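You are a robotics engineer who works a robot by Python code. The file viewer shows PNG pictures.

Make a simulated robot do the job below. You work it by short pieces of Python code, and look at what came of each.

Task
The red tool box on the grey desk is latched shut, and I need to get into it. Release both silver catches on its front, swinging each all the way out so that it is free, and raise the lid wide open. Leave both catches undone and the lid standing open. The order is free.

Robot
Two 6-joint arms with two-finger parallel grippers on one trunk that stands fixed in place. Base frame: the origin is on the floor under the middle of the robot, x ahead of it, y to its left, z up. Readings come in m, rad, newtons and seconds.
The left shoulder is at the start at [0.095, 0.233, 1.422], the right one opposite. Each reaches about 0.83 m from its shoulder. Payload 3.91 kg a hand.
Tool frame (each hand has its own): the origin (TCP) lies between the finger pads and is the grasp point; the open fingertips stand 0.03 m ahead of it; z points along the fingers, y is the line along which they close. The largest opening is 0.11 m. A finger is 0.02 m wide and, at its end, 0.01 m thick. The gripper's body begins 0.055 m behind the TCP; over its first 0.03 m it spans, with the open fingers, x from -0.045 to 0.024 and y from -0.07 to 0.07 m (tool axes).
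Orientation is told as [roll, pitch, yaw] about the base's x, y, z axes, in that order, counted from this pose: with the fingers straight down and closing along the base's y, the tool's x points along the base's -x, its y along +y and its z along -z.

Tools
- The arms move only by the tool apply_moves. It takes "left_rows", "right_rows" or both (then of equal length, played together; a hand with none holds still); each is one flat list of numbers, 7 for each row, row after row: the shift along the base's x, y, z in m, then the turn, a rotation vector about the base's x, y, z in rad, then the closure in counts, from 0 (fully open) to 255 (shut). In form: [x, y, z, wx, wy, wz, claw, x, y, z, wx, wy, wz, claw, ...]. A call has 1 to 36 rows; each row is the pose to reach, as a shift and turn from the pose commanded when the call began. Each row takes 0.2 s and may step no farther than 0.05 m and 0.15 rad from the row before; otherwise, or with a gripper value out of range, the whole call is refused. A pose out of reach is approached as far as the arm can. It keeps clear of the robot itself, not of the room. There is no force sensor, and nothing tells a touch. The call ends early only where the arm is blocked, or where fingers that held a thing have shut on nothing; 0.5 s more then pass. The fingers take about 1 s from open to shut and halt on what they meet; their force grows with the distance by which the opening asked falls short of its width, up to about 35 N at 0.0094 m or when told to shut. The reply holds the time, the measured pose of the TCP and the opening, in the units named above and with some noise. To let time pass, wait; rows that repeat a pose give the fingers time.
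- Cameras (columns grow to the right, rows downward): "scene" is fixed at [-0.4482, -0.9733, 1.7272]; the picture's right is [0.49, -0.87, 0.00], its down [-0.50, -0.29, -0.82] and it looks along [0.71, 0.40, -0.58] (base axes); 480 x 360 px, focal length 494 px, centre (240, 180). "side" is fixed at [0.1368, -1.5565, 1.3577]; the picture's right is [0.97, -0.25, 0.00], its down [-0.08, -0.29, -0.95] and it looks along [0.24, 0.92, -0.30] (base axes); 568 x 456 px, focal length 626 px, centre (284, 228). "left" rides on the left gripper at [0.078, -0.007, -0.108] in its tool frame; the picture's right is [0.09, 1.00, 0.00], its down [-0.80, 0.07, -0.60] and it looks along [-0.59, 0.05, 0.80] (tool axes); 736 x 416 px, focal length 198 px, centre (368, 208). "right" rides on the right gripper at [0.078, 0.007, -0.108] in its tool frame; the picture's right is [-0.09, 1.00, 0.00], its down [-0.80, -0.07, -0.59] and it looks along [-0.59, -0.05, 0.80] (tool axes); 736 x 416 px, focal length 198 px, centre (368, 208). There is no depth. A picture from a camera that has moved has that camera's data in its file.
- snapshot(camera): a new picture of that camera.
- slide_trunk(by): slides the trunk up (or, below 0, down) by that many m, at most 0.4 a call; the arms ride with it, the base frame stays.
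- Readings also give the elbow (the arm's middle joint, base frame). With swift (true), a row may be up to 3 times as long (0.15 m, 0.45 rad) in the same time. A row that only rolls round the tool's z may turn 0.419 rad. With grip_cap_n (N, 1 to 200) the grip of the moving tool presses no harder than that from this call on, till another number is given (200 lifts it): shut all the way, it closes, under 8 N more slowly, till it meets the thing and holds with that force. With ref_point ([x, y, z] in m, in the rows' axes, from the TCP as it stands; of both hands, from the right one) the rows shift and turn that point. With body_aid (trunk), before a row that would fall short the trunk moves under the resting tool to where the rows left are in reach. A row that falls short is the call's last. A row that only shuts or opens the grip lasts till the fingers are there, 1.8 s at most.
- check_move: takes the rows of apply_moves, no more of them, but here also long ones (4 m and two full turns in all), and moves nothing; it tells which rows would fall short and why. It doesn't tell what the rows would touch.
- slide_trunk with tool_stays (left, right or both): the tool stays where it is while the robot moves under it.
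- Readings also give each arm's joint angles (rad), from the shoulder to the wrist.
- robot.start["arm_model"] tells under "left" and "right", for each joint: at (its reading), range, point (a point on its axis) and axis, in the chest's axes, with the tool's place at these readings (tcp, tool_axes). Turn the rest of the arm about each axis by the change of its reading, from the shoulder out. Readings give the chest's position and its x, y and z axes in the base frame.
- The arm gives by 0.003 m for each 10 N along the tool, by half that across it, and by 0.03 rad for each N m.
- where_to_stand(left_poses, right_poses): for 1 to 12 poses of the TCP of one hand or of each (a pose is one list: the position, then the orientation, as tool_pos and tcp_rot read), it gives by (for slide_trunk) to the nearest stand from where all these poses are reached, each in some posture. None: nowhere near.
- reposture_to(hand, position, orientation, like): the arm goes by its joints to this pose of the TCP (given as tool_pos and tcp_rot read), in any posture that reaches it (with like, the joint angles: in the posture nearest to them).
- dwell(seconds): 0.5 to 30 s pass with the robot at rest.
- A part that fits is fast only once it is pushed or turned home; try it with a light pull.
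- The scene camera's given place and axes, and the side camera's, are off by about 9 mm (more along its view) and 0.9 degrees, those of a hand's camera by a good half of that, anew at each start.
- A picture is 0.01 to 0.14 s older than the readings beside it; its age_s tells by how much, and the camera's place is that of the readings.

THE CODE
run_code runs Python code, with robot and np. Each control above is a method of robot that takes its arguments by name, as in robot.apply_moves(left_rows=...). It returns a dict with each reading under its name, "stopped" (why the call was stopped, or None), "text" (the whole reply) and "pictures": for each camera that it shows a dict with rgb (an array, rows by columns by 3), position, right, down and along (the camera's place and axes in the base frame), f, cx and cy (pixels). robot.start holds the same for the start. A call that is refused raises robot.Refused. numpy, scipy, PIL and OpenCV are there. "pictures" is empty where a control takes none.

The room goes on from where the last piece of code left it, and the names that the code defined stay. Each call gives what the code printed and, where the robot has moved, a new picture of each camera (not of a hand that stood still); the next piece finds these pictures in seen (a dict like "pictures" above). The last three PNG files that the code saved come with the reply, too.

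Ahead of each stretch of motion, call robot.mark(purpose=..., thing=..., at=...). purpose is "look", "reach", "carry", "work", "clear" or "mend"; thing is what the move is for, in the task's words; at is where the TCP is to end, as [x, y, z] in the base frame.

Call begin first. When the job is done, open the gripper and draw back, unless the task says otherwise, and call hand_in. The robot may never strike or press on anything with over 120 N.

Request:
begin()

```text
The code runs in /workdir/runs/start0.
time_s: 0.0
left_tool_pos: [0.5982, -0.0467, 1.1608]
left_tcp_rot: [0.001, 0.0, 0.0]
left_width: 0.1099
left_joint angles: [1.021, -0.342, 0.0, 1.052, -0.086, -2.025, 0.461]
left_elbow: [0.3528, 0.0791, 1.2411]
right_tool_pos: [0.346, -0.4549, 1.2061]
right_tcp_rot: [-0.001, 0.002, -0.001]
right_width: 0.1101
right_joint angles: [-0.368, 1.97, 0.0, 2.149, 1.716, -1.045, 0.52]
right_elbow: [0.1103, -0.5617, 1.5411]
trunk travel left (down, up): [-0.909, 0.031]
chest position: [0.0053, -0.003, 1.4138]
chest axes: [[1.0, -0.0002, -0.0037], [0.0002, 1.0, 0.0027], [0.0037, -0.0027, 1.0]]
at 0 s; pictures: scene, right, left, side
```

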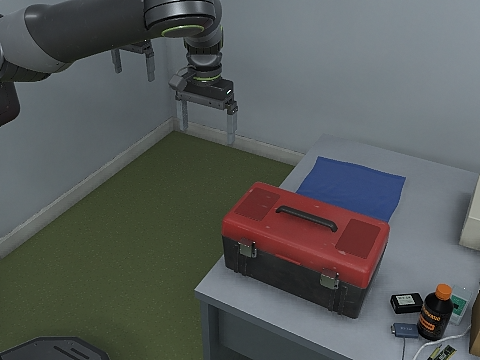

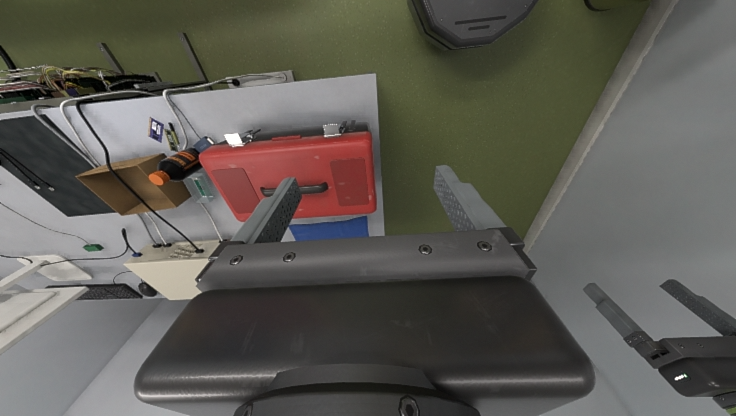

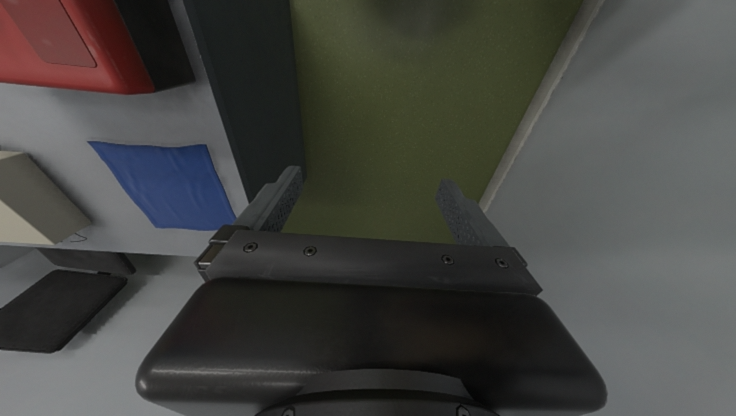

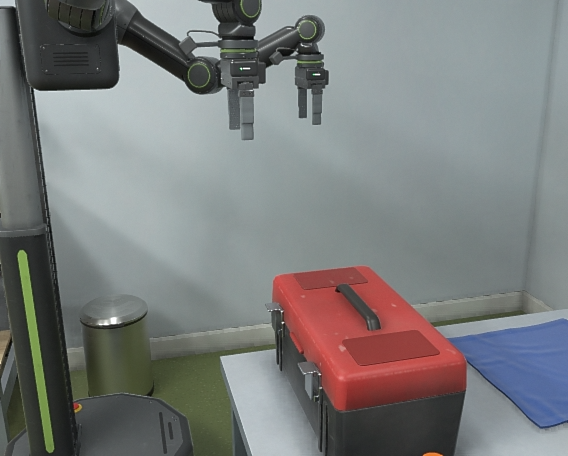

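```python
from PIL import Image
import json
S=robot.start
print(S.keys())
P=S['pictures']
for k,v in P.items():
    print(k,{a:(np.round(b,4).tolist() if a!='rgb' else b.shape) for a,b in v.items()})
print(S['arm_model'])
def crop(p,box,s,name):
    im=Image.fromarray(p['rgb']).crop(box)
    im=im.resize((im.width*s,im.height*s),Image.LANCZOS); im.save(name)
crop(P['scene'],(200,170,410,330),5,'a.png')
crop(P['side'],(250,250,480,456),5,'b.png')
crop(P['right'],(185,100,395,240),5,'c.png')
```

```text
dict_keys(['stopped', 'text', 'time_s', 'left_tool_pos', 'left_tcp_rot', 'left_width', 'left_joint angles', 'left_elbow', 'right_tool_pos', 'right_tcp_rot', 'right_width', 'right_joint angles', 'right_elbow', 'trunk travel left (down, up)', 'chest position', 'chest axes', 'pictures', 'arm_model'])
scene {'position': [-0.4482, -0.9733, 1.7272], 'right': [0.4949, -0.869, 0.0], 'down': [-0.5026, -0.2862, -0.8158], 'along': [0.7089, 0.4037, -0.5784], 'f': 494.5, 'cx': 240.0, 'cy': 180.0, 'age_s': 0.042, 'rgb': (360, 480, 3)}
right {'position': [0.2681, -0.4488, 1.3135], 'right': [0.0861, 0.9963, 0.0014], 'down': [0.8013, -0.0702, 0.5941], 'along': [0.5921, -0.0501, -0.8043], 'f': 197.5, 'cx': 368.0, 'cy': 208.0, 'age_s': 0.043, 'rgb': (416, 736, 3)}
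left {'position': [0.521, -0.0541, 1.2699], 'right': [-0.0892, 0.9961, 0.0004], 'down': [0.8023, 0.0716, 0.5927], 'along': [0.5903, 0.0532, -0.8055], 'f': 197.5, 'cx': 368.0, 'cy': 208.0, 'age_s': 0.027, 'rgb': (416, 736, 3)}
side {'position': [0.1368, -1.5565, 1.3577], 'right': [0.9689, -0.2474, 0.0], 'down': [-0.0752, -0.2946, -0.9527], 'along': [0.2357, 0.9231, -0.304], 'f': 626.4, 'cx': 284.0, 'cy': 228.0, 'age_s': 0.024, 'rgb': (456, 568, 3)}
{'left': {'at': [1.02137, -0.34139, 0.0, 1.05226, -0.08482, -2.02441, 0.46042], 'range': [[-1.15192, 2.96706], [-0.40143, 2.56563], [0.0, 0.0], [0.03491, 2.51327], [-2.86234, 2.86234], [-2.00713, 2.00713], [-3.00197, 3.00197]], 'point': [[0.0747, 0.1688, 0.0], [0.0895, 0.2368, 0.0079], [0.164, 0.1912, -0.0503], [0.3484, 0.0806, -0.1695], [0.4301, 0.0383, -0.146], [0.5884, -0.0399, -0.0582], [0.5887, -0.0401, -0.1132]], 'axis': [[0.0009, -0.9696, -0.2448], [0.5191, -0.2087, 0.8288], [0.0, 0.0, 0.0], [-0.4757, -0.8762, 0.0773], [-0.8028, 0.3966, -0.4452], [-0.4436, -0.8962, 0.0014], [-0.0064, 0.0048, 1.0]], 'slides': [False, False, False, False, False, False, False], 'tcp': [0.5896, -0.0408, -0.2482], 'tool_axes': [[-1.0, -0.0009, -0.0064], [-0.0009, 1.0, -0.0048], [0.0064, -0.0048, -1.0]]}, 'right': {'at': [-0.36861, 1.97065, 0.0, 2.14815, 1.71496, -1.04615, 0.52028], 'range': [[-1.15192, 2.96706], [-0.40143, 2.56563], [0.0, 0.0], [0.03491, 2.51327], [-2.86234, 2.86234], [-2.00713, 2.00713], [-3.00197, 3.00197]], 'point': [[0.0747, -0.1611, 0.0009], [0.0685, -0.2309, 0.0022], [0.074, -0.3277, 0.0423], [0.1055, -0.5556, 0.1291], [0.1866, -0.5323, 0.0855], [0.3353, -0.4479, -0.0127], [0.3356, -0.4481, -0.0677]], 'axis': [[-0.0009, -0.9682, 0.25], [-0.9341, 0.0901, 0.3454], [0.0, 0.0, 0.0], [0.3531, 0.3752, 0.8571], [0.7541, 0.4281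, -0.498], [0.4972, -0.8676, 0.0072], [0.0064, -0.0046, -1.0]], 'slides': [False, False, False, False, False, False, False], 'tcp': [0.3365, -0.4487, -0.2027], 'tool_axes': [[-1.0, -0.0002, -0.0064], [-0.0001, 1.0, -0.0046], [0.0064, -0.0046, -1.0]]}}
at 0 s; pictures: a.png, b.png, c.png
```

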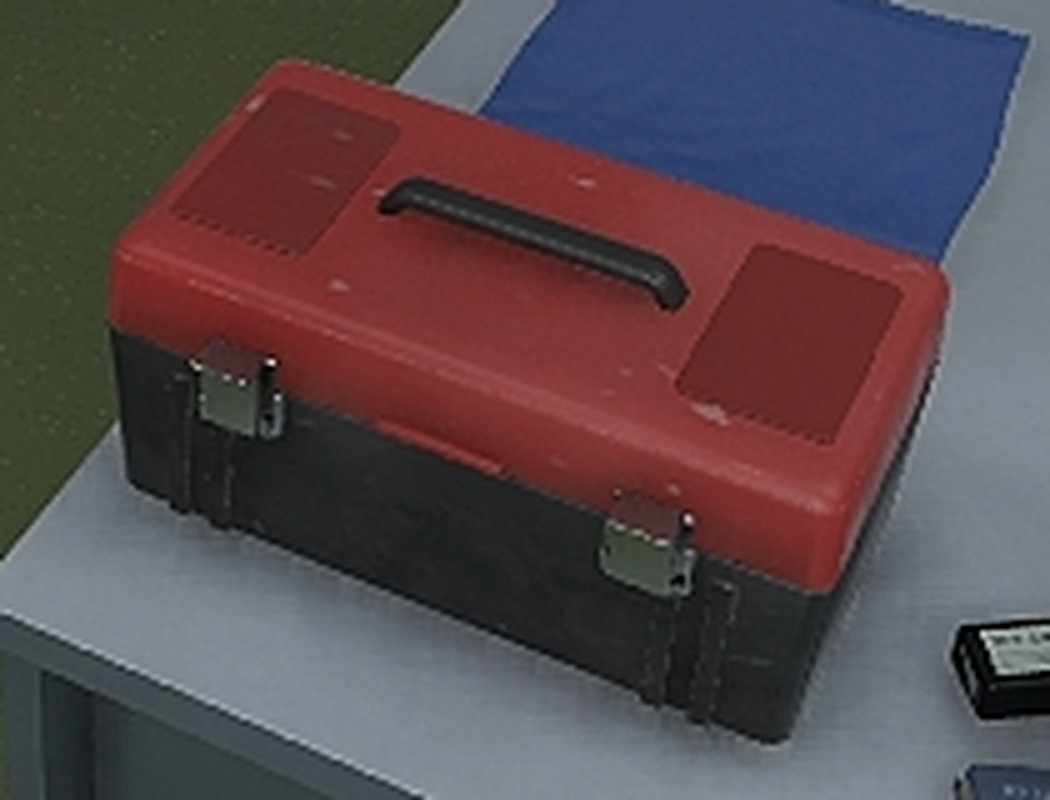

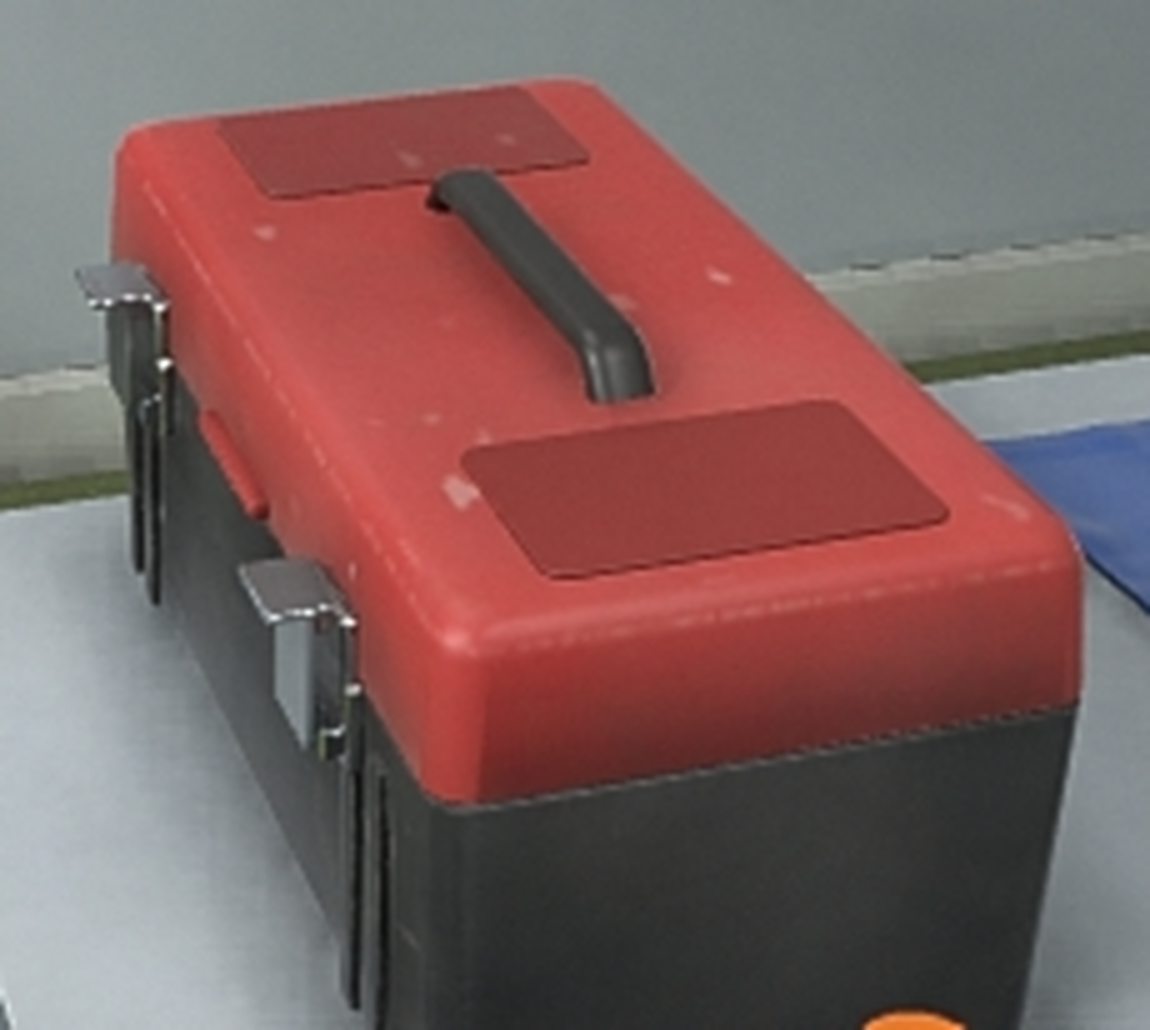

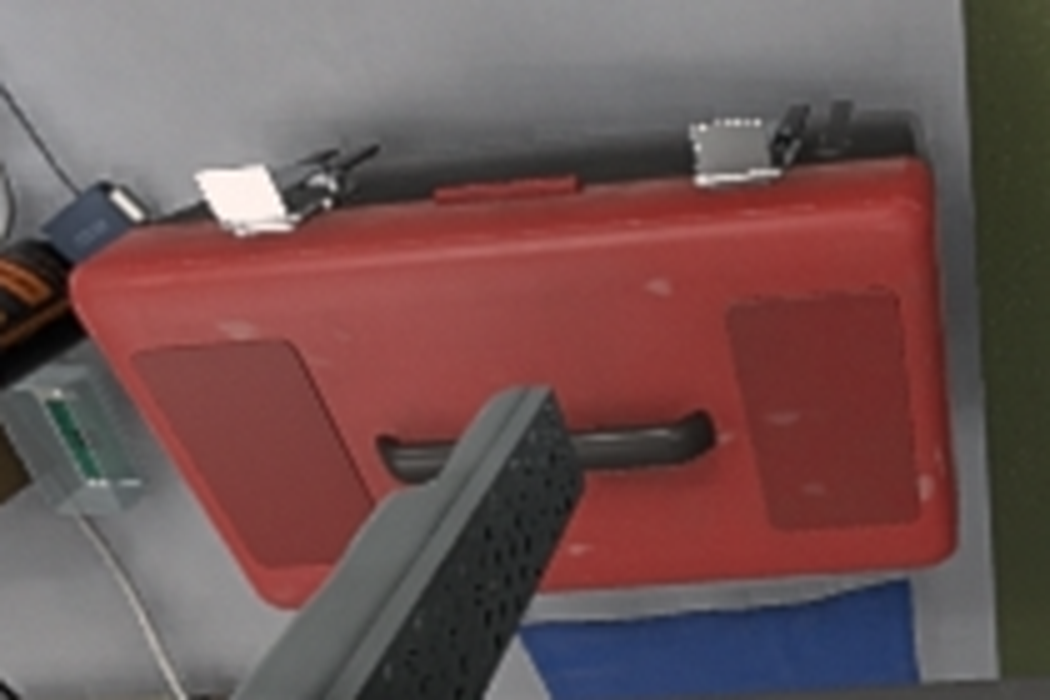

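```python
def snap(cam,n=6):
    ims=[]
    for i in range(n):
        r=robot.snapshot(camera=cam)
        p=r['pictures'][cam]; ims.append(p['rgb'].astype(float))
    q=dict(p); q['rgb']=np.clip(np.mean(ims,0),0,255).astype(np.uint8)
    return q
A0={c:snap(c) for c in ['scene','side','right','left']}
from PIL import ImageDraw
def crop(p,box,s,name=None,grid=10,gamma=1.0):
    a=p['rgb']
    if gamma!=1: a=(255*(a/255.)**gamma).astype(np.uint8)
    im=Image.fromarray(a).crop(box)
    im=im.resize((im.width*s,im.height*s),Image.BICUBIC)
    d=ImageDraw.Draw(im)
    if grid:
        for x in range((box[0]//grid+1)*grid,box[2],grid):
            X=(x-box[0])*s; d.line([(X,0),(X,8)],fill=(255,255,0)); d.text((X+2,8),str(x),fill=(255,255,0))
        for y in range((box[1]//grid+1)*grid,box[3],grid):
            Y=(y-box[1])*s; d.line([(0,Y),(8,Y)],fill=(255,255,0)); d.text((10,Y-4),str(y),fill=(255,255,0))
    if name: im.save(name)
    return im
crop(A0['side'],(285,350,345,420),14,'a.png',gamma=0.8)
crop(A0['side'],(255,290,305,350),16,'b.png',gamma=0.8)
crop(A0['scene'],(305,260,355,310),18,'c.png',gamma=0.7)
```

```text
at 0 s; pictures: a.png, b.png, c.png
```

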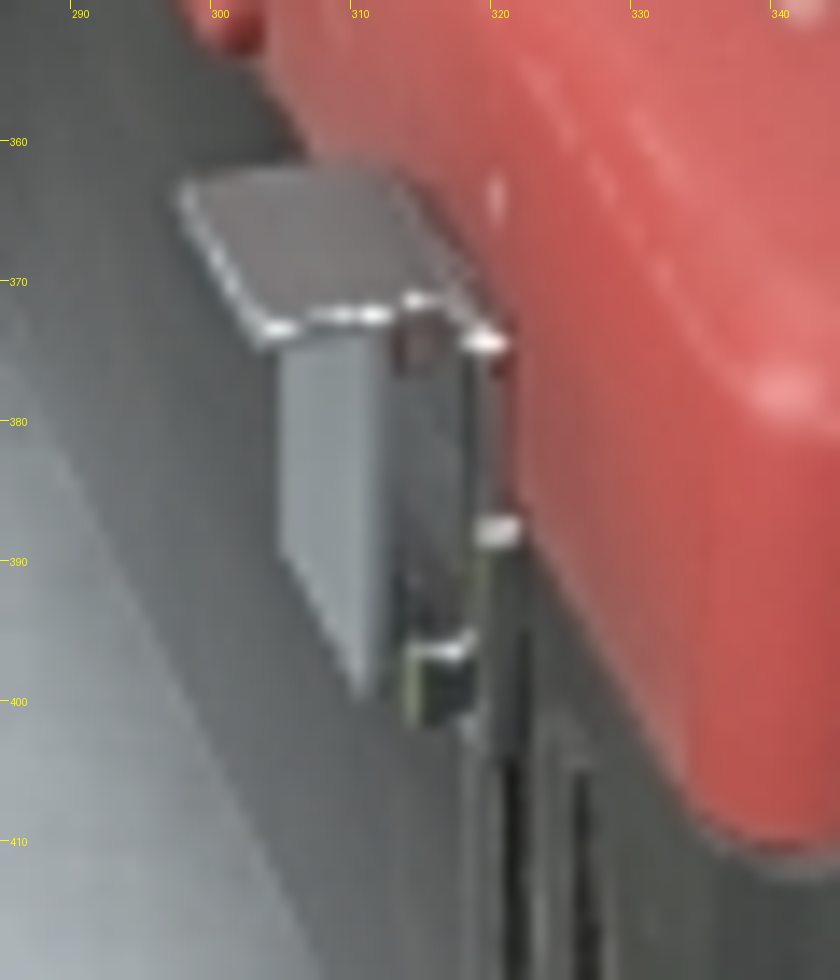

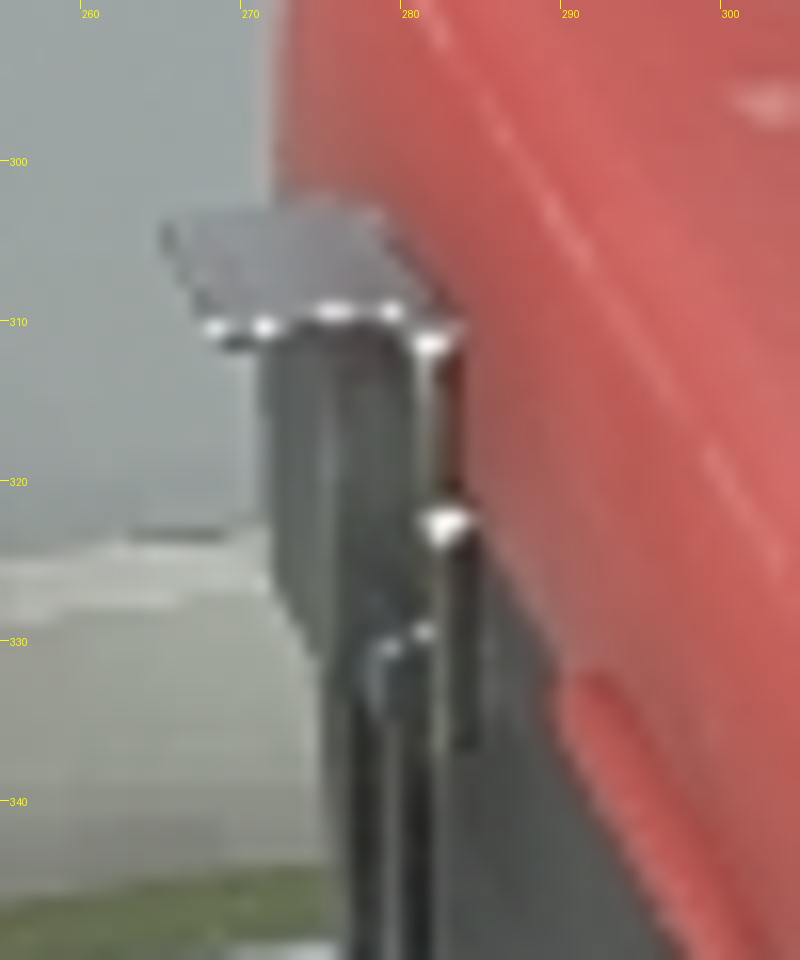

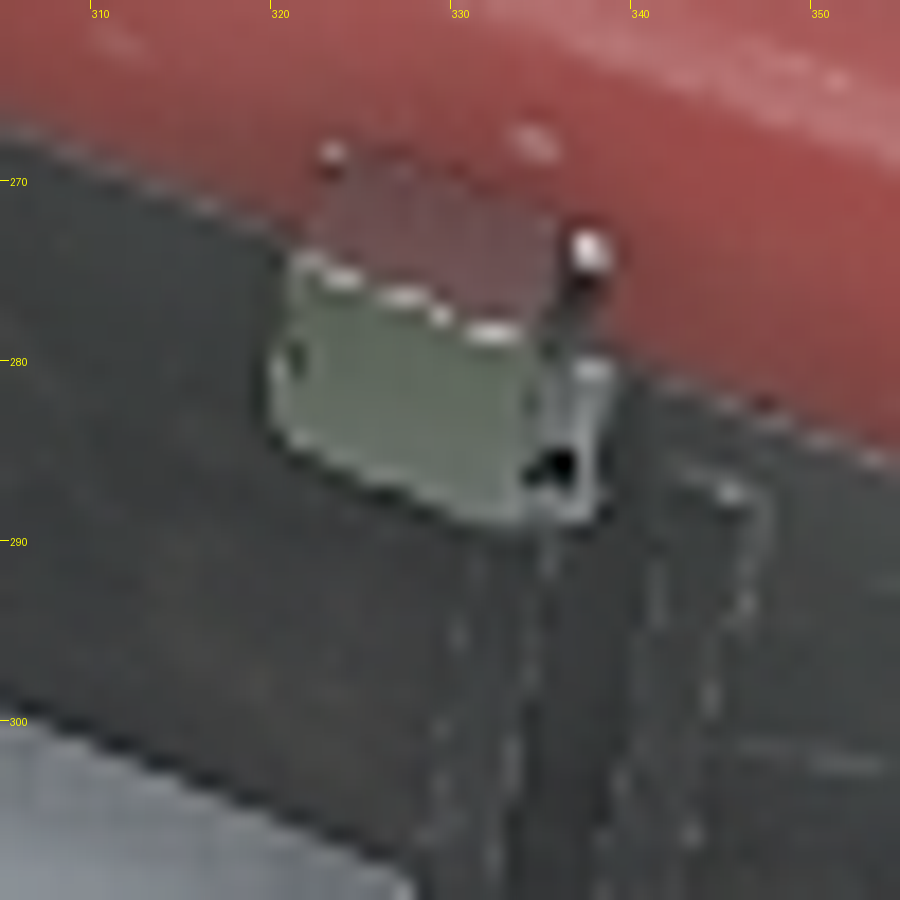

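```python
def tile(ims,name):
    W=sum(i.width for i in ims); H=max(i.height for i in ims)
    o=Image.new('RGB',(W,H)); x=0
    for i in ims: o.paste(i,(x,0)); x+=i.width
    o.save(name)
tile([crop(A0['scene'],(228,230,268,270),18,gamma=0.7),crop(A0['right'],(315,110,360,145),16,gamma=0.8)],'a.png')
tile([crop(A0['side'],(215,70,335,150),9,gamma=0.8)],'b.png')
tile([crop(A0['scene'],(105,40,250,155),8,gamma=0.7)],'c.png')
```

```text
at 0 s; pictures: a.png, b.png, c.png
```

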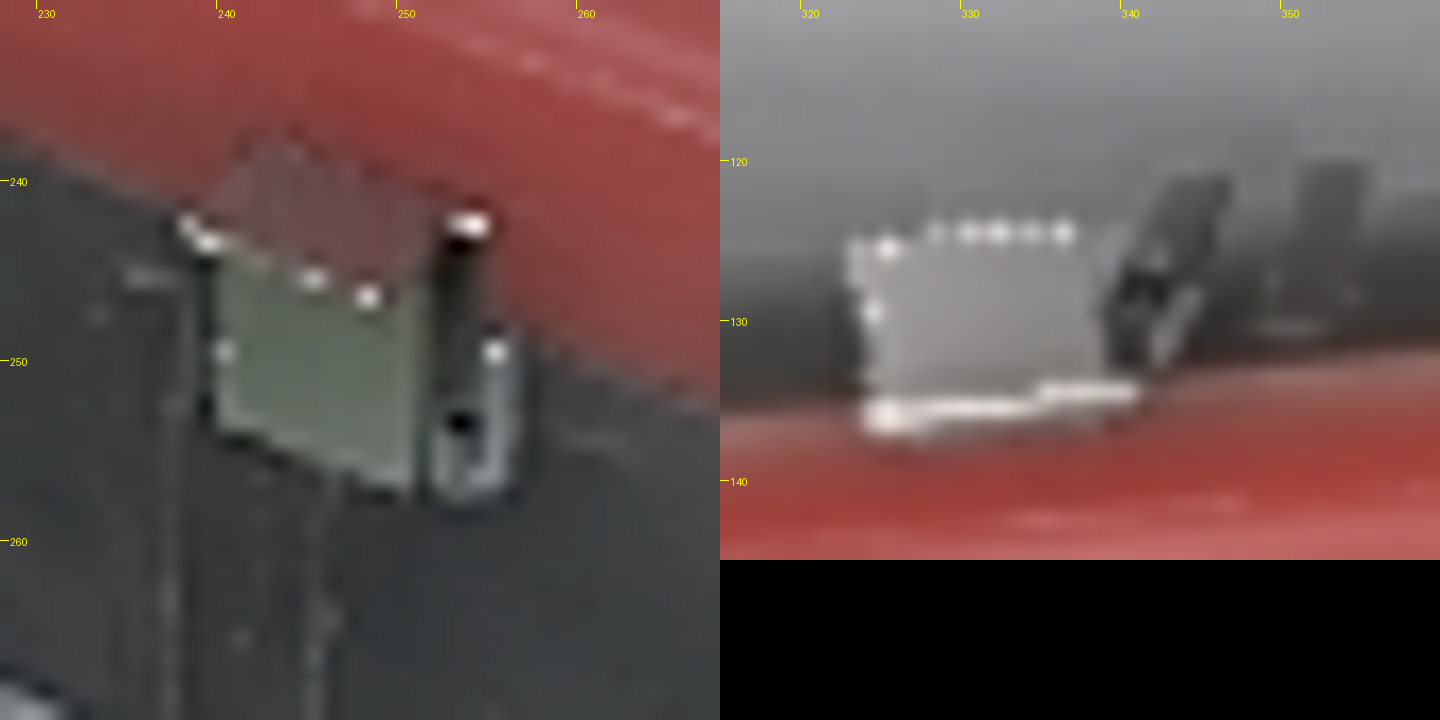

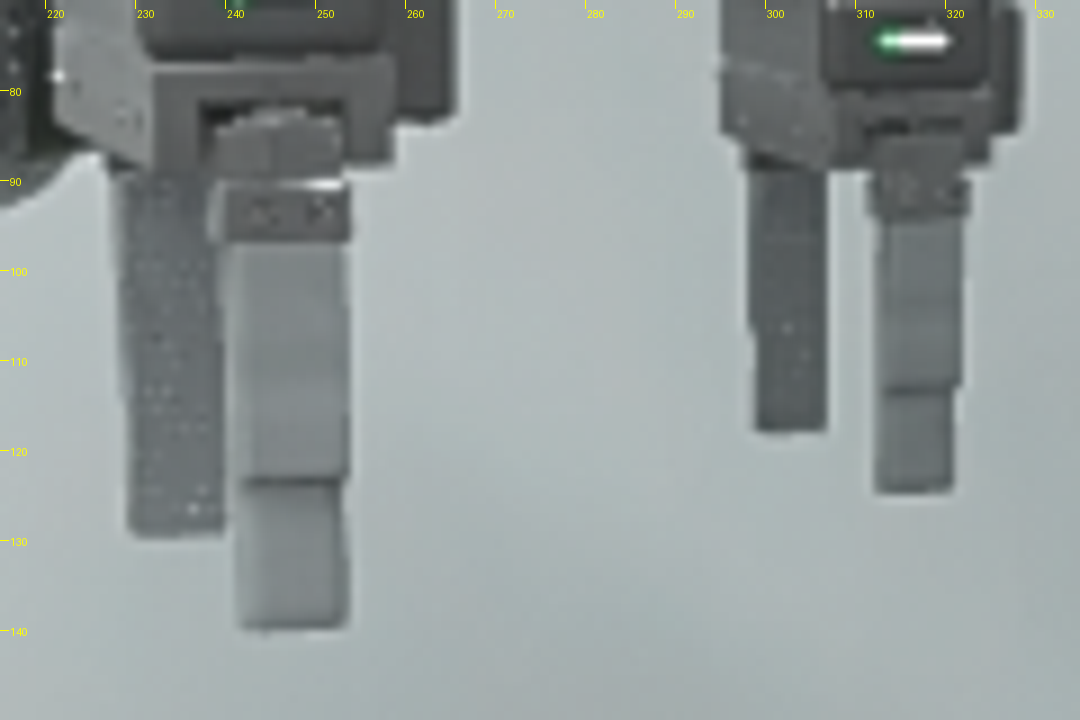

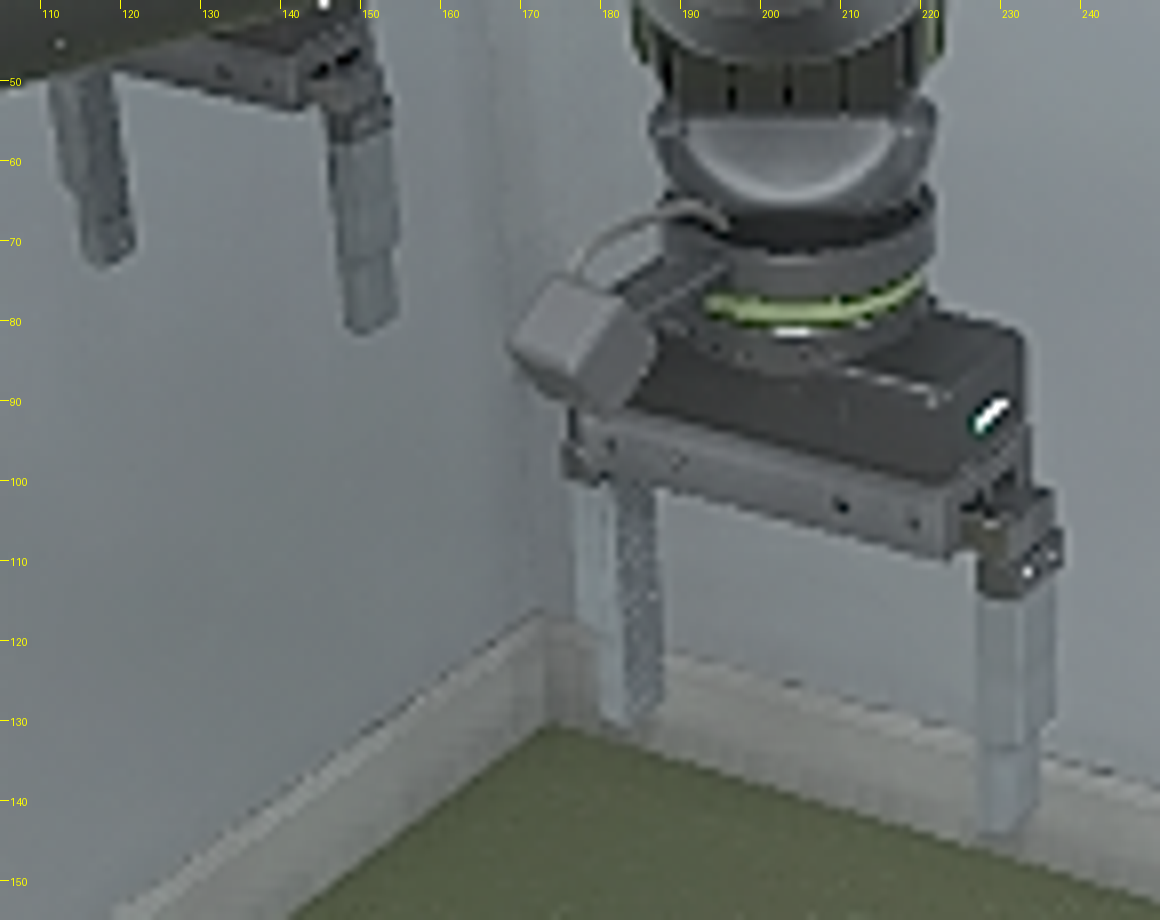

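```python
from scipy.spatial.transform import Rotation as Rot
R0=np.diag([-1.,1,-1])
def Rtool(rpy): return Rot.from_euler('xyz',rpy).as_matrix()@R0
def rpy_of(R): return Rot.from_matrix(R@R0.T).as_euler('xyz')
CORR={c:np.zeros(6) for c in ['scene','side','left','right']}
def campose(p,c,corr=None):
    k=(corr or CORR)[c]
    M=np.array([p['right'],p['down'],p['along']]).T
    return np.array(p['position'])+M@k[:3], M@Rot.from_rotvec(k[3:]).as_matrix()
def proj(p,c,X,corr=None):
    o,M=campose(p,c,corr); q=(np.array(X)-o)@M
    return np.stack([p['cx']+p['f']*q[...,0]/q[...,2],p['cy']+p['f']*q[...,1]/q[...,2]],-1)
def ray(p,c,uv):
    o,M=campose(p,c); d=M@np.array([(uv[0]-p['cx'])/p['f'],(uv[1]-p['cy'])/p['f'],1]); return o,d/np.linalg.norm(d)
def onplane(p,c,uv,n,d0):
    o,d=ray(p,c,uv); n=np.array(n); return o+d*(d0-o@n)/(d@n)
for h in ['left','right']:
    T=np.array(S[h+'_tool_pos']);R=Rtool(S[h+'_tcp_rot'])
    for x in (0.01,-0.01):
        for y in (-0.065,-0.055,0.055,0.065):
            X=T+R@np.array([x,y,0.03])
            print(h,x,y,proj(A0[h],h,X).round(1),proj(A0['side'],'side',X).round(1),proj(A0['scene'],'scene',X).round(1))
tile([crop(A0['right'],(255,165,315,225),12),crop(A0['right'],(420,155,480,215),12)],'a.png')
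tile([crop(A0['left'],(255,155,315,215),12,gamma=.7),crop(A0['left'],(420,165,480,225),12,gamma=.7)],'b.png')
crop(A0['left'],(0,0,260,250),4,'c.png',gamma=.7)
```

```text
left 0.01 -0.065 [283.8 164.6] [317.2 127. ] [158.3  82.7]
left 0.01 -0.055 [297.3 165.7] [315.9 126.4] [155.5  82. ]
left 0.01 0.055 [439.5 177.4] [303.4 120.2] [126.   74.3]
left 0.01 0.065 [451.9 178.4] [302.4 119.7] [123.5  73.7]
left -0.01 -0.065 [287.8 187.5] [325.1 126.7] [162.5  80.2]
left -0.01 -0.055 [300.3 188.5] [323.8 126.1] [159.7  79.5]
left -0.01 0.055 [432.4 198.5] [310.8 119.9] [130.4  72. ]
left -0.01 0.065 [443.9 199.4] [309.7 119.4] [127.8  71.4]
right 0.01 -0.065 [284.4 179.5] [246.4 140.8] [237.2 145.3]
right 0.01 -0.055 [297.  178.5] [245.3 139.8] [233.2 144.1]
right 0.01 0.055 [440.4 167.1] [234.1 130.2] [190.8 131.4]
right 0.01 0.065 [453.9 166.1] [233.2 129.4] [187.1 130.3]
right -0.01 -0.065 [292.4 200.5] [258.  140.3] [241.8 141.1]
right -0.01 -0.055 [304.1 199.7] [256.8 139.4] [237.8 139.9]
right -0.01 0.055 [437.1 189.9] [244.7 129.8] [195.8 127.6]
right -0.01 0.065 [449.7 189. ] [243.7 129. ] [192.1 126.6]
at 0 s; pictures: a.png, b.png, c.png
```

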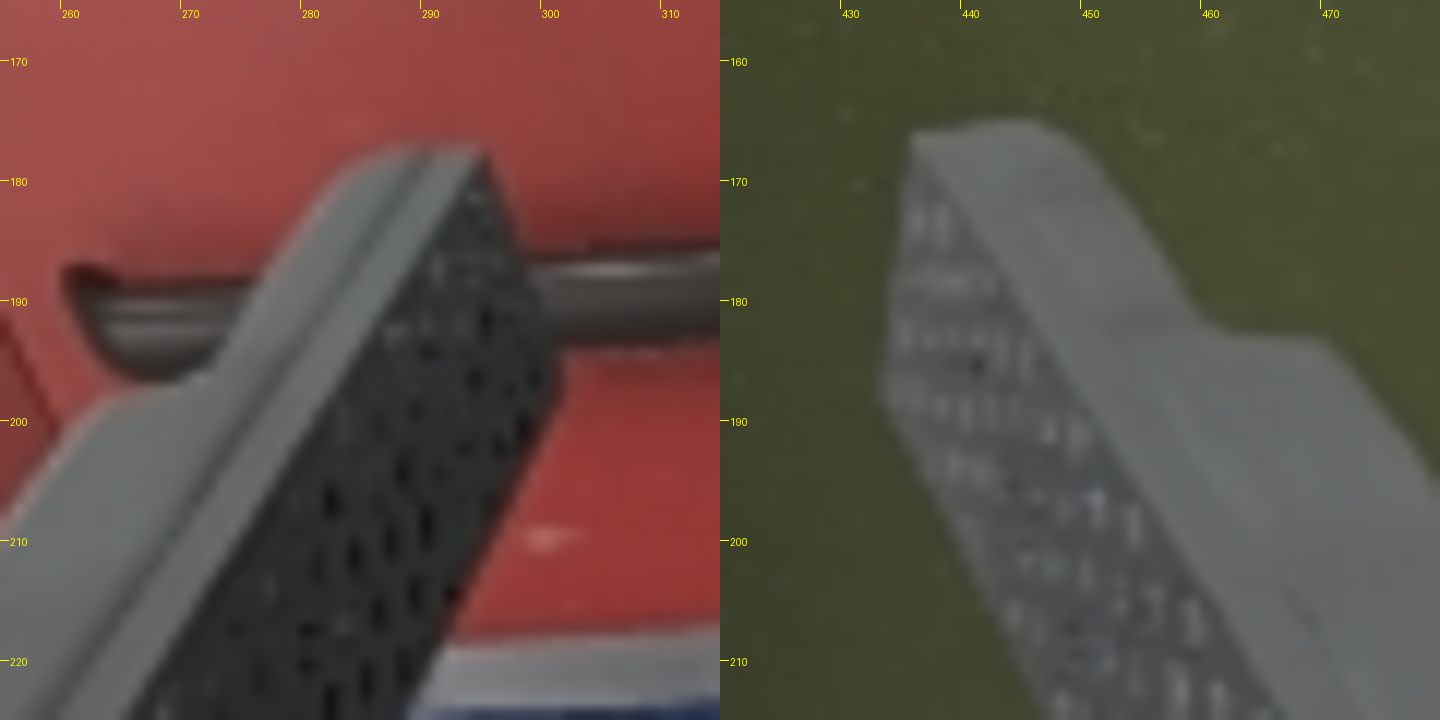

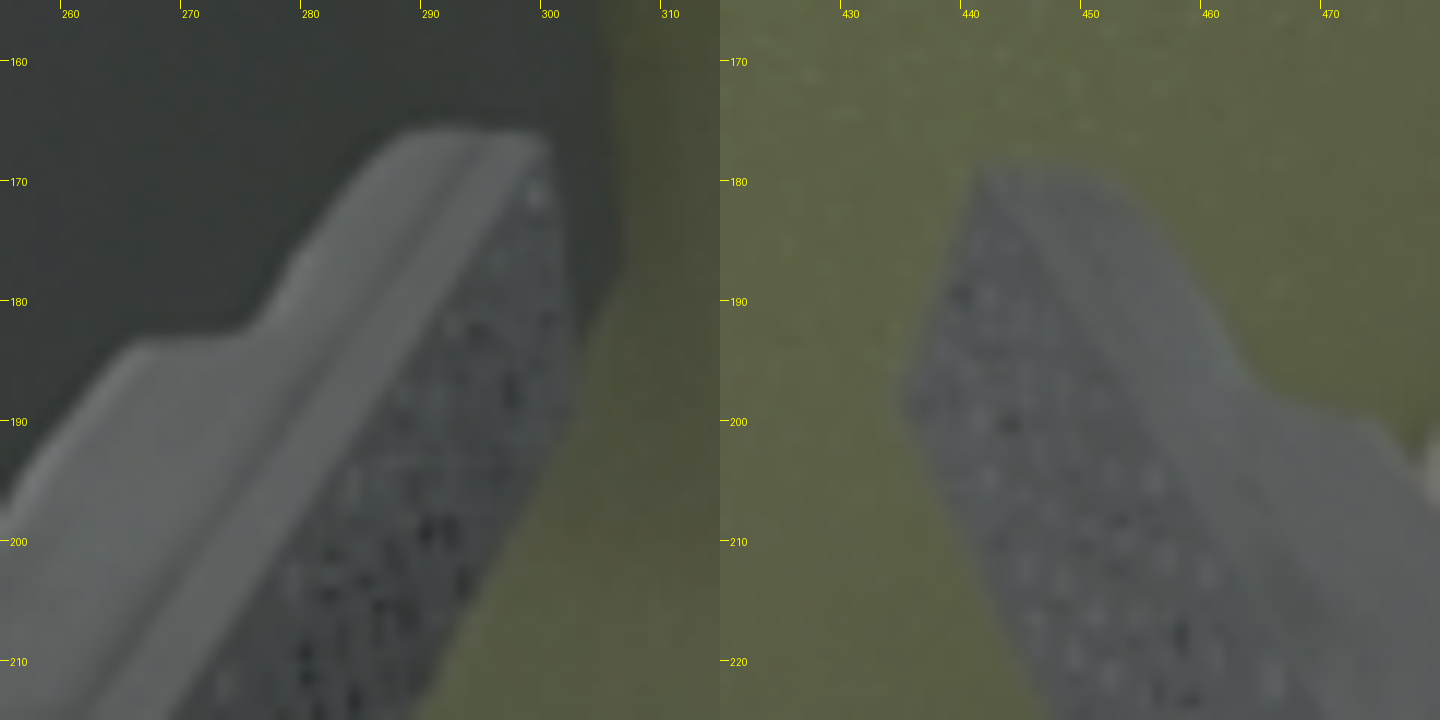

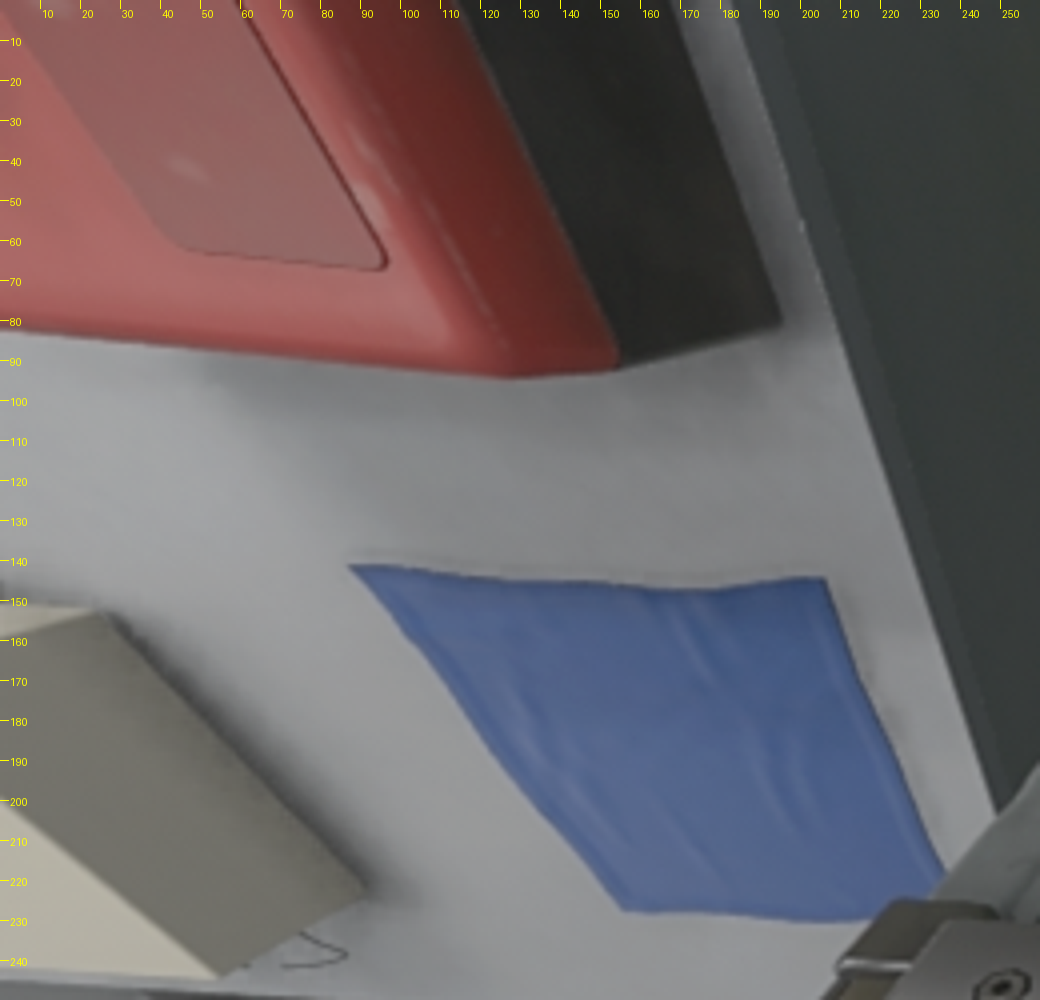

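```python
from scipy.optimize import least_squares
sc=lambda u,v:(200+u/5,170+v/5); sd=lambda u,v:(250+u/5,250+v/5); rt=lambda u,v:(185+u/5,100+v/5)
OBS=[] # name, pic, cam, uv, sigma
def ob(n,pics,sig=0.7,**k):
    for c,uv in k.items(): OBS.append((n,pics[c],c,np.array(uv,float),sig))
ob('p1fi',A0,scene=sc(672,388),side=sd(458,450),right=rt(295,340))
ob('p1bi',A0,scene=sc(757,241),side=sd(838,398))
ob('p1bo',A0,scene=sc(905,290),side=sd(952,518),right=rt(258,568))
ob('p1fo',A0,scene=sc(832,446),side=sd(548,582),right=rt(130,352))
ob('p2fo',A0,scene=sc(170,210),side=sd(215,120),right=rt(897,290))
ob('p2bo',A0,scene=sc(278,86),side=sd(522,85),right=rt(922,520),left=(98,67.5))
ob('p2bi',A0,scene=sc(403,125),side=sd(592,160),right=rt(772,532),left=(45,62.3))
ob('p2fi',A0,scene=sc(303,257),side=sd(272,199),right=rt(725,302))
ob('s1',A0,.4,scene=sc(338,286),side=sd(264,233),right=rt(657,287))
ob('s2',A0,.4,scene=sc(710,412),side=sd(460,490),right=rt(236,329))
ob('s3',A0,.4,scene=sc(583,182),side=sd(718,276),right=rt(580,549))
ob('s4',A0,.4,scene=sc(341,135),side=sd(505,139),right=rt(813,489),left=(46.5,42))
ob('s5',A0,.4,scene=sc(321,181),side=sd(408,159),right=rt(782,418))
ob('tabR+',A0,scene=(321.2,274.3),side=(297.7,363),right=rt(265,165))
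ob('tabR-',A0,scene=(334,278.7),side=(303.5,374),right=rt(195,173))
ob('tabL+',A0,scene=(238,242.5),side=(264.8,303.8),right=(338,124))
ob('tabL-',A0,scene=(249.5,246.8),side=(267.7,310.5),right=(323,125))
ob('plateR-',A0,scene=(333.5,289.5),side=(310.7,400.5))
ob('plateR+',A0,scene=(321,284.8),side=(305,389.5))
ob('plateL-',A0,scene=(250.7,257.7),side=(275,332))
ob('plateL+',A0,scene=(240,253.7),side=(272,325.5))
ob('lip+',A0,scene=sc(378,425),side=sd(200,415),right=rt(578,178))
ob('lip-',A0,scene=sc(497,472),side=sd(252,512),right=rt(435,190))
ob('deskc',A0,scene=(194.5,290.5),side=(219.5,356.5),right=(376,73.5))
ob('cl1',A0,1.0,scene=(405.7,177.5),left=(155.5,227.5))
KN={}
def kn(n,h,St,v): KN[n]=np.array(St[h+'_tool_pos'])+Rtool(St[h+'_tcp_rot'])@np.array(v)
kn('k1','right',S,(0,.055,.03));ob('k1',A0,side=(234.5,129.6))
kn('k2','right',S,(0,-.063,.03));ob('k2',A0,side=(247.6,139.9))
kn('k3','left',S,(0,.055,.03));ob('k3',A0,side=(303,118))
kn('k4','left',S,(0,-.063,.03));ob('k4',A0,side=(316.6,124.8))
kn('k5','right',S,(.01,.055,.03));ob('k5',A0,scene=(183.5,131.3),right=(435.8,165.8))
kn('k6','right',S,(.01,-.064,.03));ob('k6',A0,scene=(231.5,145))
kn('k7','left',S,(.01,.055,.03));ob('k7',A0,scene=(118,73.6),left=(441.5,178.3))
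kn('k8','left',S,(.01,-.064,.03));ob('k8',A0,scene=(151,82))
kn('k9','right',S,(.01,-.055,.03));ob('k9',A0,right=(295.3,177))
kn('k10','right',S,(-.01,-.055,.03));ob('k10',A0,right=(302.3,197.5))
kn('k11','right',S,(-.01,.055,.03));ob('k11',A0,right=(433,188))
kn('k12','left',S,(.01,-.055,.03));ob('k12',A0,left=(300.8,166))
kn('k13','left',S,(-.01,-.055,.03));ob('k13',A0,left=(303.7,187.5))
kn('k14','left',S,(-.01,.055,.03));ob('k14',A0,left=(434.5,198.5))
cams=['scene','side','left','right']
def tri(obs):
    A=np.zeros((3,3));b=np.zeros(3)
    for p,c,uv in obs:
        o,d=ray(p,c,uv); M=np.eye(3)-np.outer(d,d); A+=M;b+=M@o
    return np.linalg.solve(A,b)
def BA(flat=()):
    global CORR,PT
    names=sorted({o[0] for o in OBS if o[0] not in KN})
    X0=[tri([(o[1],o[2],o[3]) for o in OBS if o[0]==n]) for n in names]
    def un(x):
        return {c:x[6*i:6*i+6] for i,c in enumerate(cams)},{**KN,**{n:x[24+3*i:27+3*i] for i,n in enumerate(names)}}
    def res(x):
        k,pt=un(x); r=[]
        for n,p,c,uv,s in OBS: r+=list((proj(p,c,pt[n],k)-uv)/s)
        for c in cams:
            f=1 if c in('scene','side') else .55
            r+=list(k[c]/(f*np.array([.005,.005,.008,.009,.009,.009])))
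        for g in flat:
            z=np.array([pt[n][2] for n in g]); r+=list((z-z.mean())/.0007)
        return np.array(r)
    s=least_squares(res,np.concatenate([np.concatenate([CORR[c] for c in cams]),np.ravel(X0)]),loss='soft_l1',x_scale=.01)
    CORR,PT=un(s.x)
    for c in cams: print(c,CORR[c].round(4))
    for n in list(names)+list(KN):
        print(n,PT[n].round(4),[ (o[2],(proj(o[1],o[2],PT[n])-o[3]).round(1).tolist()) for o in OBS if o[0]==n])
FL=[['p1fi','p1bi','p1bo','p1fo','p2fo','p2bo','p2bi','p2fi'],['s1','s2','s3']]
BA(FL)
```

```text
scene [-0.0011 -0.001   0.0091 -0.001   0.0134  0.0052]
side [ 0.0029 -0.0031 -0.0004 -0.0046  0.0028  0.0117]
left [-0.0017  0.0001 -0.0016 -0.0003 -0.0022 -0.0026]
right [ 0.0024  0.0014 -0.0032 -0.0026  0.0004 -0.0014]
cl1 [ 1.0804 -0.7957  0.7286] [('scene', [-0.1, 0.1]), ('left', [-0.0, 0.1])]
deskc [ 0.2932 -0.4283  0.7206] [('scene', [-0.2, -0.6]), ('side', [0.1, 0.3]), ('right', [-0.1, -0.2])]
lip+ [ 0.392  -0.613   0.8523] [('scene', [-0.4, -0.2]), ('side', [-0.2, 0.2]), ('right', [-0.2, 0.4])]
lip- [ 0.3915 -0.68    0.8512] [('scene', [0.3, 0.2]), ('side', [-0.2, -0.1]), ('right', [0.2, 0.1])]
p1bi [ 0.5651 -0.7466  0.9005] [('scene', [-0.0, -0.3]), ('side', [-0.1, 0.3])]
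p1bo [ 0.5636 -0.8245  0.9005] [('scene', [-0.2, -0.1]), ('side', [0.1, 0.1]), ('right', [-0.1, -0.2])]
p1fi [ 0.4386 -0.7455  0.9004] [('scene', [-0.3, -0.4]), ('side', [-0.0, 0.1]), ('right', [-0.4, 0.2])]
p1fo [ 0.4375 -0.8249  0.9001] [('scene', [-0.4, -0.3]), ('side', [0.2, -0.2]), ('right', [-0.8, -0.0])]
p2bi [ 0.5641 -0.5449  0.9005] [('scene', [0.0, 0.3]), ('side', [0.2, 0.0]), ('right', [0.5, -0.0]), ('left', [-0.1, -0.0])]
p2bo [ 0.5636 -0.4683  0.9008] [('scene', [0.2, 0.0]), ('side', [-0.5, 0.4]), ('right', [-0.3, 0.3]), ('left', [0.3, 0.0])]
p2fi [ 0.4378 -0.5462  0.9004] [('scene', [-0.4, -0.0]), ('side', [-0.1, 0.0]), ('right', [-0.3, 0.4])]
p2fo [ 0.438  -0.4684  0.9006] [('scene', [-0.1, -0.0]), ('side', [-0.0, 0.2]), ('right', [0.0, 0.1])]
plateL+ [ 0.3824 -0.5179  0.8216] [('scene', [0.1, -0.5]), ('side', [-0.2, 0.3])]
plateL- [ 0.3803 -0.5505  0.8246] [('scene', [0.1, -0.5]), ('side', [-0.2, 0.3])]
plateR+ [ 0.3812 -0.7425  0.8216] [('scene', [-0.0, 0.2]), ('side', [0.1, -0.1])]
plateR- [ 0.3807 -0.7745  0.8223] [('scene', [-0.0, 0.3]), ('side', [0.1, -0.1])]
s1 [ 0.4272 -0.5734  0.9001] [('scene', [0.3, 0.0]), ('side', [0.0, -0.0]), ('right', [0.2, -0.2])]
s2 [ 0.431  -0.7686  0.9001] [('scene', [0.1, 0.1]), ('side', [-0.0, 0.0]), ('right', [0.1, 0.0])]
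s3 [ 0.5675 -0.6497  0.8996] [('scene', [0.1, -0.0]), ('side', [-0.1, -0.1]), ('right', [-0.0, 0.1])]
s4 [ 0.5383 -0.5199  0.9021] [('scene', [0.1, 0.1]), ('side', [0.0, -0.0]), ('right', [0.3, -0.0]), ('left', [-0.0, 0.0])]
s5 [ 0.4962 -0.529   0.9026] [('scene', [0.2, 0.1]), ('side', [-0.0, -0.1]), ('right', [0.1, -0.0])]
tabL+ [ 0.3696 -0.5191  0.8693] [('scene', [0.1, 0.2]), ('side', [0.0, -0.1]), ('right', [0.1, -0.0])]
tabL- [ 0.3682 -0.5516  0.8707] [('scene', [-0.3, 0.1]), ('side', [0.4, -0.1]), ('right', [-0.2, -0.2])]
tabR+ [ 0.3696 -0.7421  0.8693] [('scene', [-0.2, -0.1]), ('side', [0.0, 0.1]), ('right', [-0.1, 0.1])]
tabR- [ 0.3698 -0.774   0.8693] [('scene', [-0.1, 0.3]), ('side', [0.3, -0.2]), ('right', [-0.0, -0.2])]
k1 [ 0.346  -0.3999  1.176 ] [('side', [0.4, -0.3])]
k2 [ 0.3459 -0.5179  1.1762] [('side', [-0.1, -0.2])]
k3 [0.5982 0.0083 1.1309] [('side', [-0.0, 0.1])]
k4 [ 0.5982 -0.1097  1.1307] [('side', [0.1, -0.1])]
k5 [ 0.336  -0.3999  1.1761] [('scene', [0.4, -0.1]), ('right', [-0.0, -0.0])]
k6 [ 0.3359 -0.5189  1.1762] [('scene', [-1.0, -0.2])]
k7 [0.5882 0.0083 1.1309] [('scene', [0.1, 0.2]), ('left', [0.1, -0.6])]
k8 [ 0.5882 -0.1107  1.1307] [('scene', [-0.5, 0.0])]
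k9 [ 0.3359 -0.5099  1.1762] [('right', [0.0, -0.3])]
k10 [ 0.3559 -0.5099  1.1761] [('right', [0.1, 0.1])]
k11 [ 0.356  -0.3999  1.176 ] [('right', [-0.2, 0.2])]
k12 [ 0.5882 -0.1017  1.1307] [('left', [0.1, -0.2])]
k13 [ 0.6082 -0.1017  1.1307] [('left', [-0.1, 0.8])]
k14 [0.6082 0.0083 1.1309] [('left', [-0.2, 0.1])]
at 0 s; pictures: none, as the robot has not moved
```

```python
Y=[0,1,0]
for n,uv,y in [('knuckle',(316.5,399),-.779),('knuckle top',(316,396.3),-.779),('knuckle bot',(316,402),-.779),('knuckle front',(314,399),-.779),('base top',(320.5,387.5),-.779),('base bot',(321,404),-.779),('keeper top',(319.5,374.3),-.777),('hook back',(316.5,371.3),-.774),('plate top',(311.8,373),-.774),('plate front',(311,385),-.774),('plate back',(313,385),-.774),('tab under',(304,375.2),-.774),('redbit',(314.5,376.5),-.774)]:
    print(n,onplane(A0['side'],'side',uv,Y,y).round(4))
for n,uv,y in [('knuckle',(279.7,332.5),-.556),('base top',(283,322.5),-.556),('base bot',(283.5,337),-.556),('keeper top',(282,311.3),-.554),('hook back',(280,309.3),-.551)]:
    print(n,onplane(A0['side'],'side',uv,Y,y).round(4))
print('seam corner', tri([(A0['scene'],'scene',sc(822,594)),(A0['side'],'side',sd(447,806))]))
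print('handle', tri([(A0['scene'],'scene',sc(660,262)),(A0['side'],'side',sd(605,318)),(A0['right'],'right',rt(410,468))]))
print('handle', tri([(A0['scene'],'scene',sc(418,185)),(A0['side'],'side',sd(468,175)),(A0['right'],'right',rt(690,447))]))
for n,uv in [('seam back',sd(1078,705)),('seam front',sd(480,803)),('top back',sd(1082,560))]:
    print(n,onplane(A0['side'],'side',uv,Y,-.848).round(4))
print('left cam back corner seam',onplane(A0['left'],'left',(154,91),[0,0,1],.85).round(4),'foot',onplane(A0['left'],'left',(195,81),[0,0,1],.722).round(4))
print('front seam from right cam',[onplane(A0['right'],'right',uv,[0,0,1],.85).round(4) for uv in [rt(620,182),rt(850,162),rt(380,203),rt(500,184)]])
print('foot', onplane(A0['scene'],'scene',sc(775,742),[0,0,1],.721),onplane(A0['scene'],'scene',sc(127,483),[0,0,1],.721))
print('bottle cap',tri([(A0['scene'],'scene',(444,288)),(A0['right'],'right',(157,178))]))
tile([crop(A0['right'],(215,120,270,155),16,gamma=.8),crop(A0['side'],(280,325,315,360),16,gamma=.8)],'a.png')
tile([crop(A0['scene'],(270,195,345,240),10,gamma=.7),crop(A0['side'],(325,275,395,340),10,gamma=.8)],'b.png')
```

```text
knuckle [ 0.3882 -0.779   0.8262]
knuckle top [ 0.3874 -0.779   0.8311]
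knuckle bot [ 0.3875 -0.779   0.8212]
knuckle front [ 0.3843 -0.779   0.8269]
base top [ 0.3944 -0.779   0.845 ]
base bot [ 0.3954 -0.779   0.8163]
keeper top [ 0.3933 -0.777   0.8664]
hook back [ 0.3896 -0.774   0.8704]
plate top [ 0.3823 -0.774   0.8687]
plate front [ 0.3811 -0.774   0.8485]
plate back [ 0.3842 -0.774   0.848 ]
tab under [ 0.3702 -0.774   0.8669]
redbit [ 0.3865 -0.774   0.8621]
knuckle [ 0.3881 -0.556   0.8258]
base top [ 0.3946 -0.556   0.8451]
base bot [ 0.3952 -0.556   0.8156]
keeper top [ 0.3934 -0.554   0.8668]
hook back [ 0.3905 -0.551   0.8698]
seam corner [ 0.40179192 -0.84107405  0.84242332]
handle [ 0.50117833 -0.71106119  0.91849126]
handle [ 0.50379184 -0.57659676  0.91337549]
seam back [ 0.5956 -0.848   0.8468]
seam front [ 0.4095 -0.848   0.8474]
top back [ 0.5926 -0.848   0.8954]
left cam back corner seam [ 0.5981 -0.4475  0.85  ] foot [ 0.5917 -0.4591  0.722 ]
front seam from right cam [array([ 0.3953, -0.5942,  0.85  ]), array([ 0.3954, -0.4867,  0.85  ]), array([ 0.3952, -0.709 ,  0.85  ]), array([ 0.3915, -0.6499,  0.85  ])]
foot [ 0.40976871 -0.8328978   0.721     ] [ 0.4073869  -0.45761206  0.721     ]
bottle cap [ 0.46163785 -1.00253111  0.8692409 ]
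at 0 s; pictures: a.png, b.png
```

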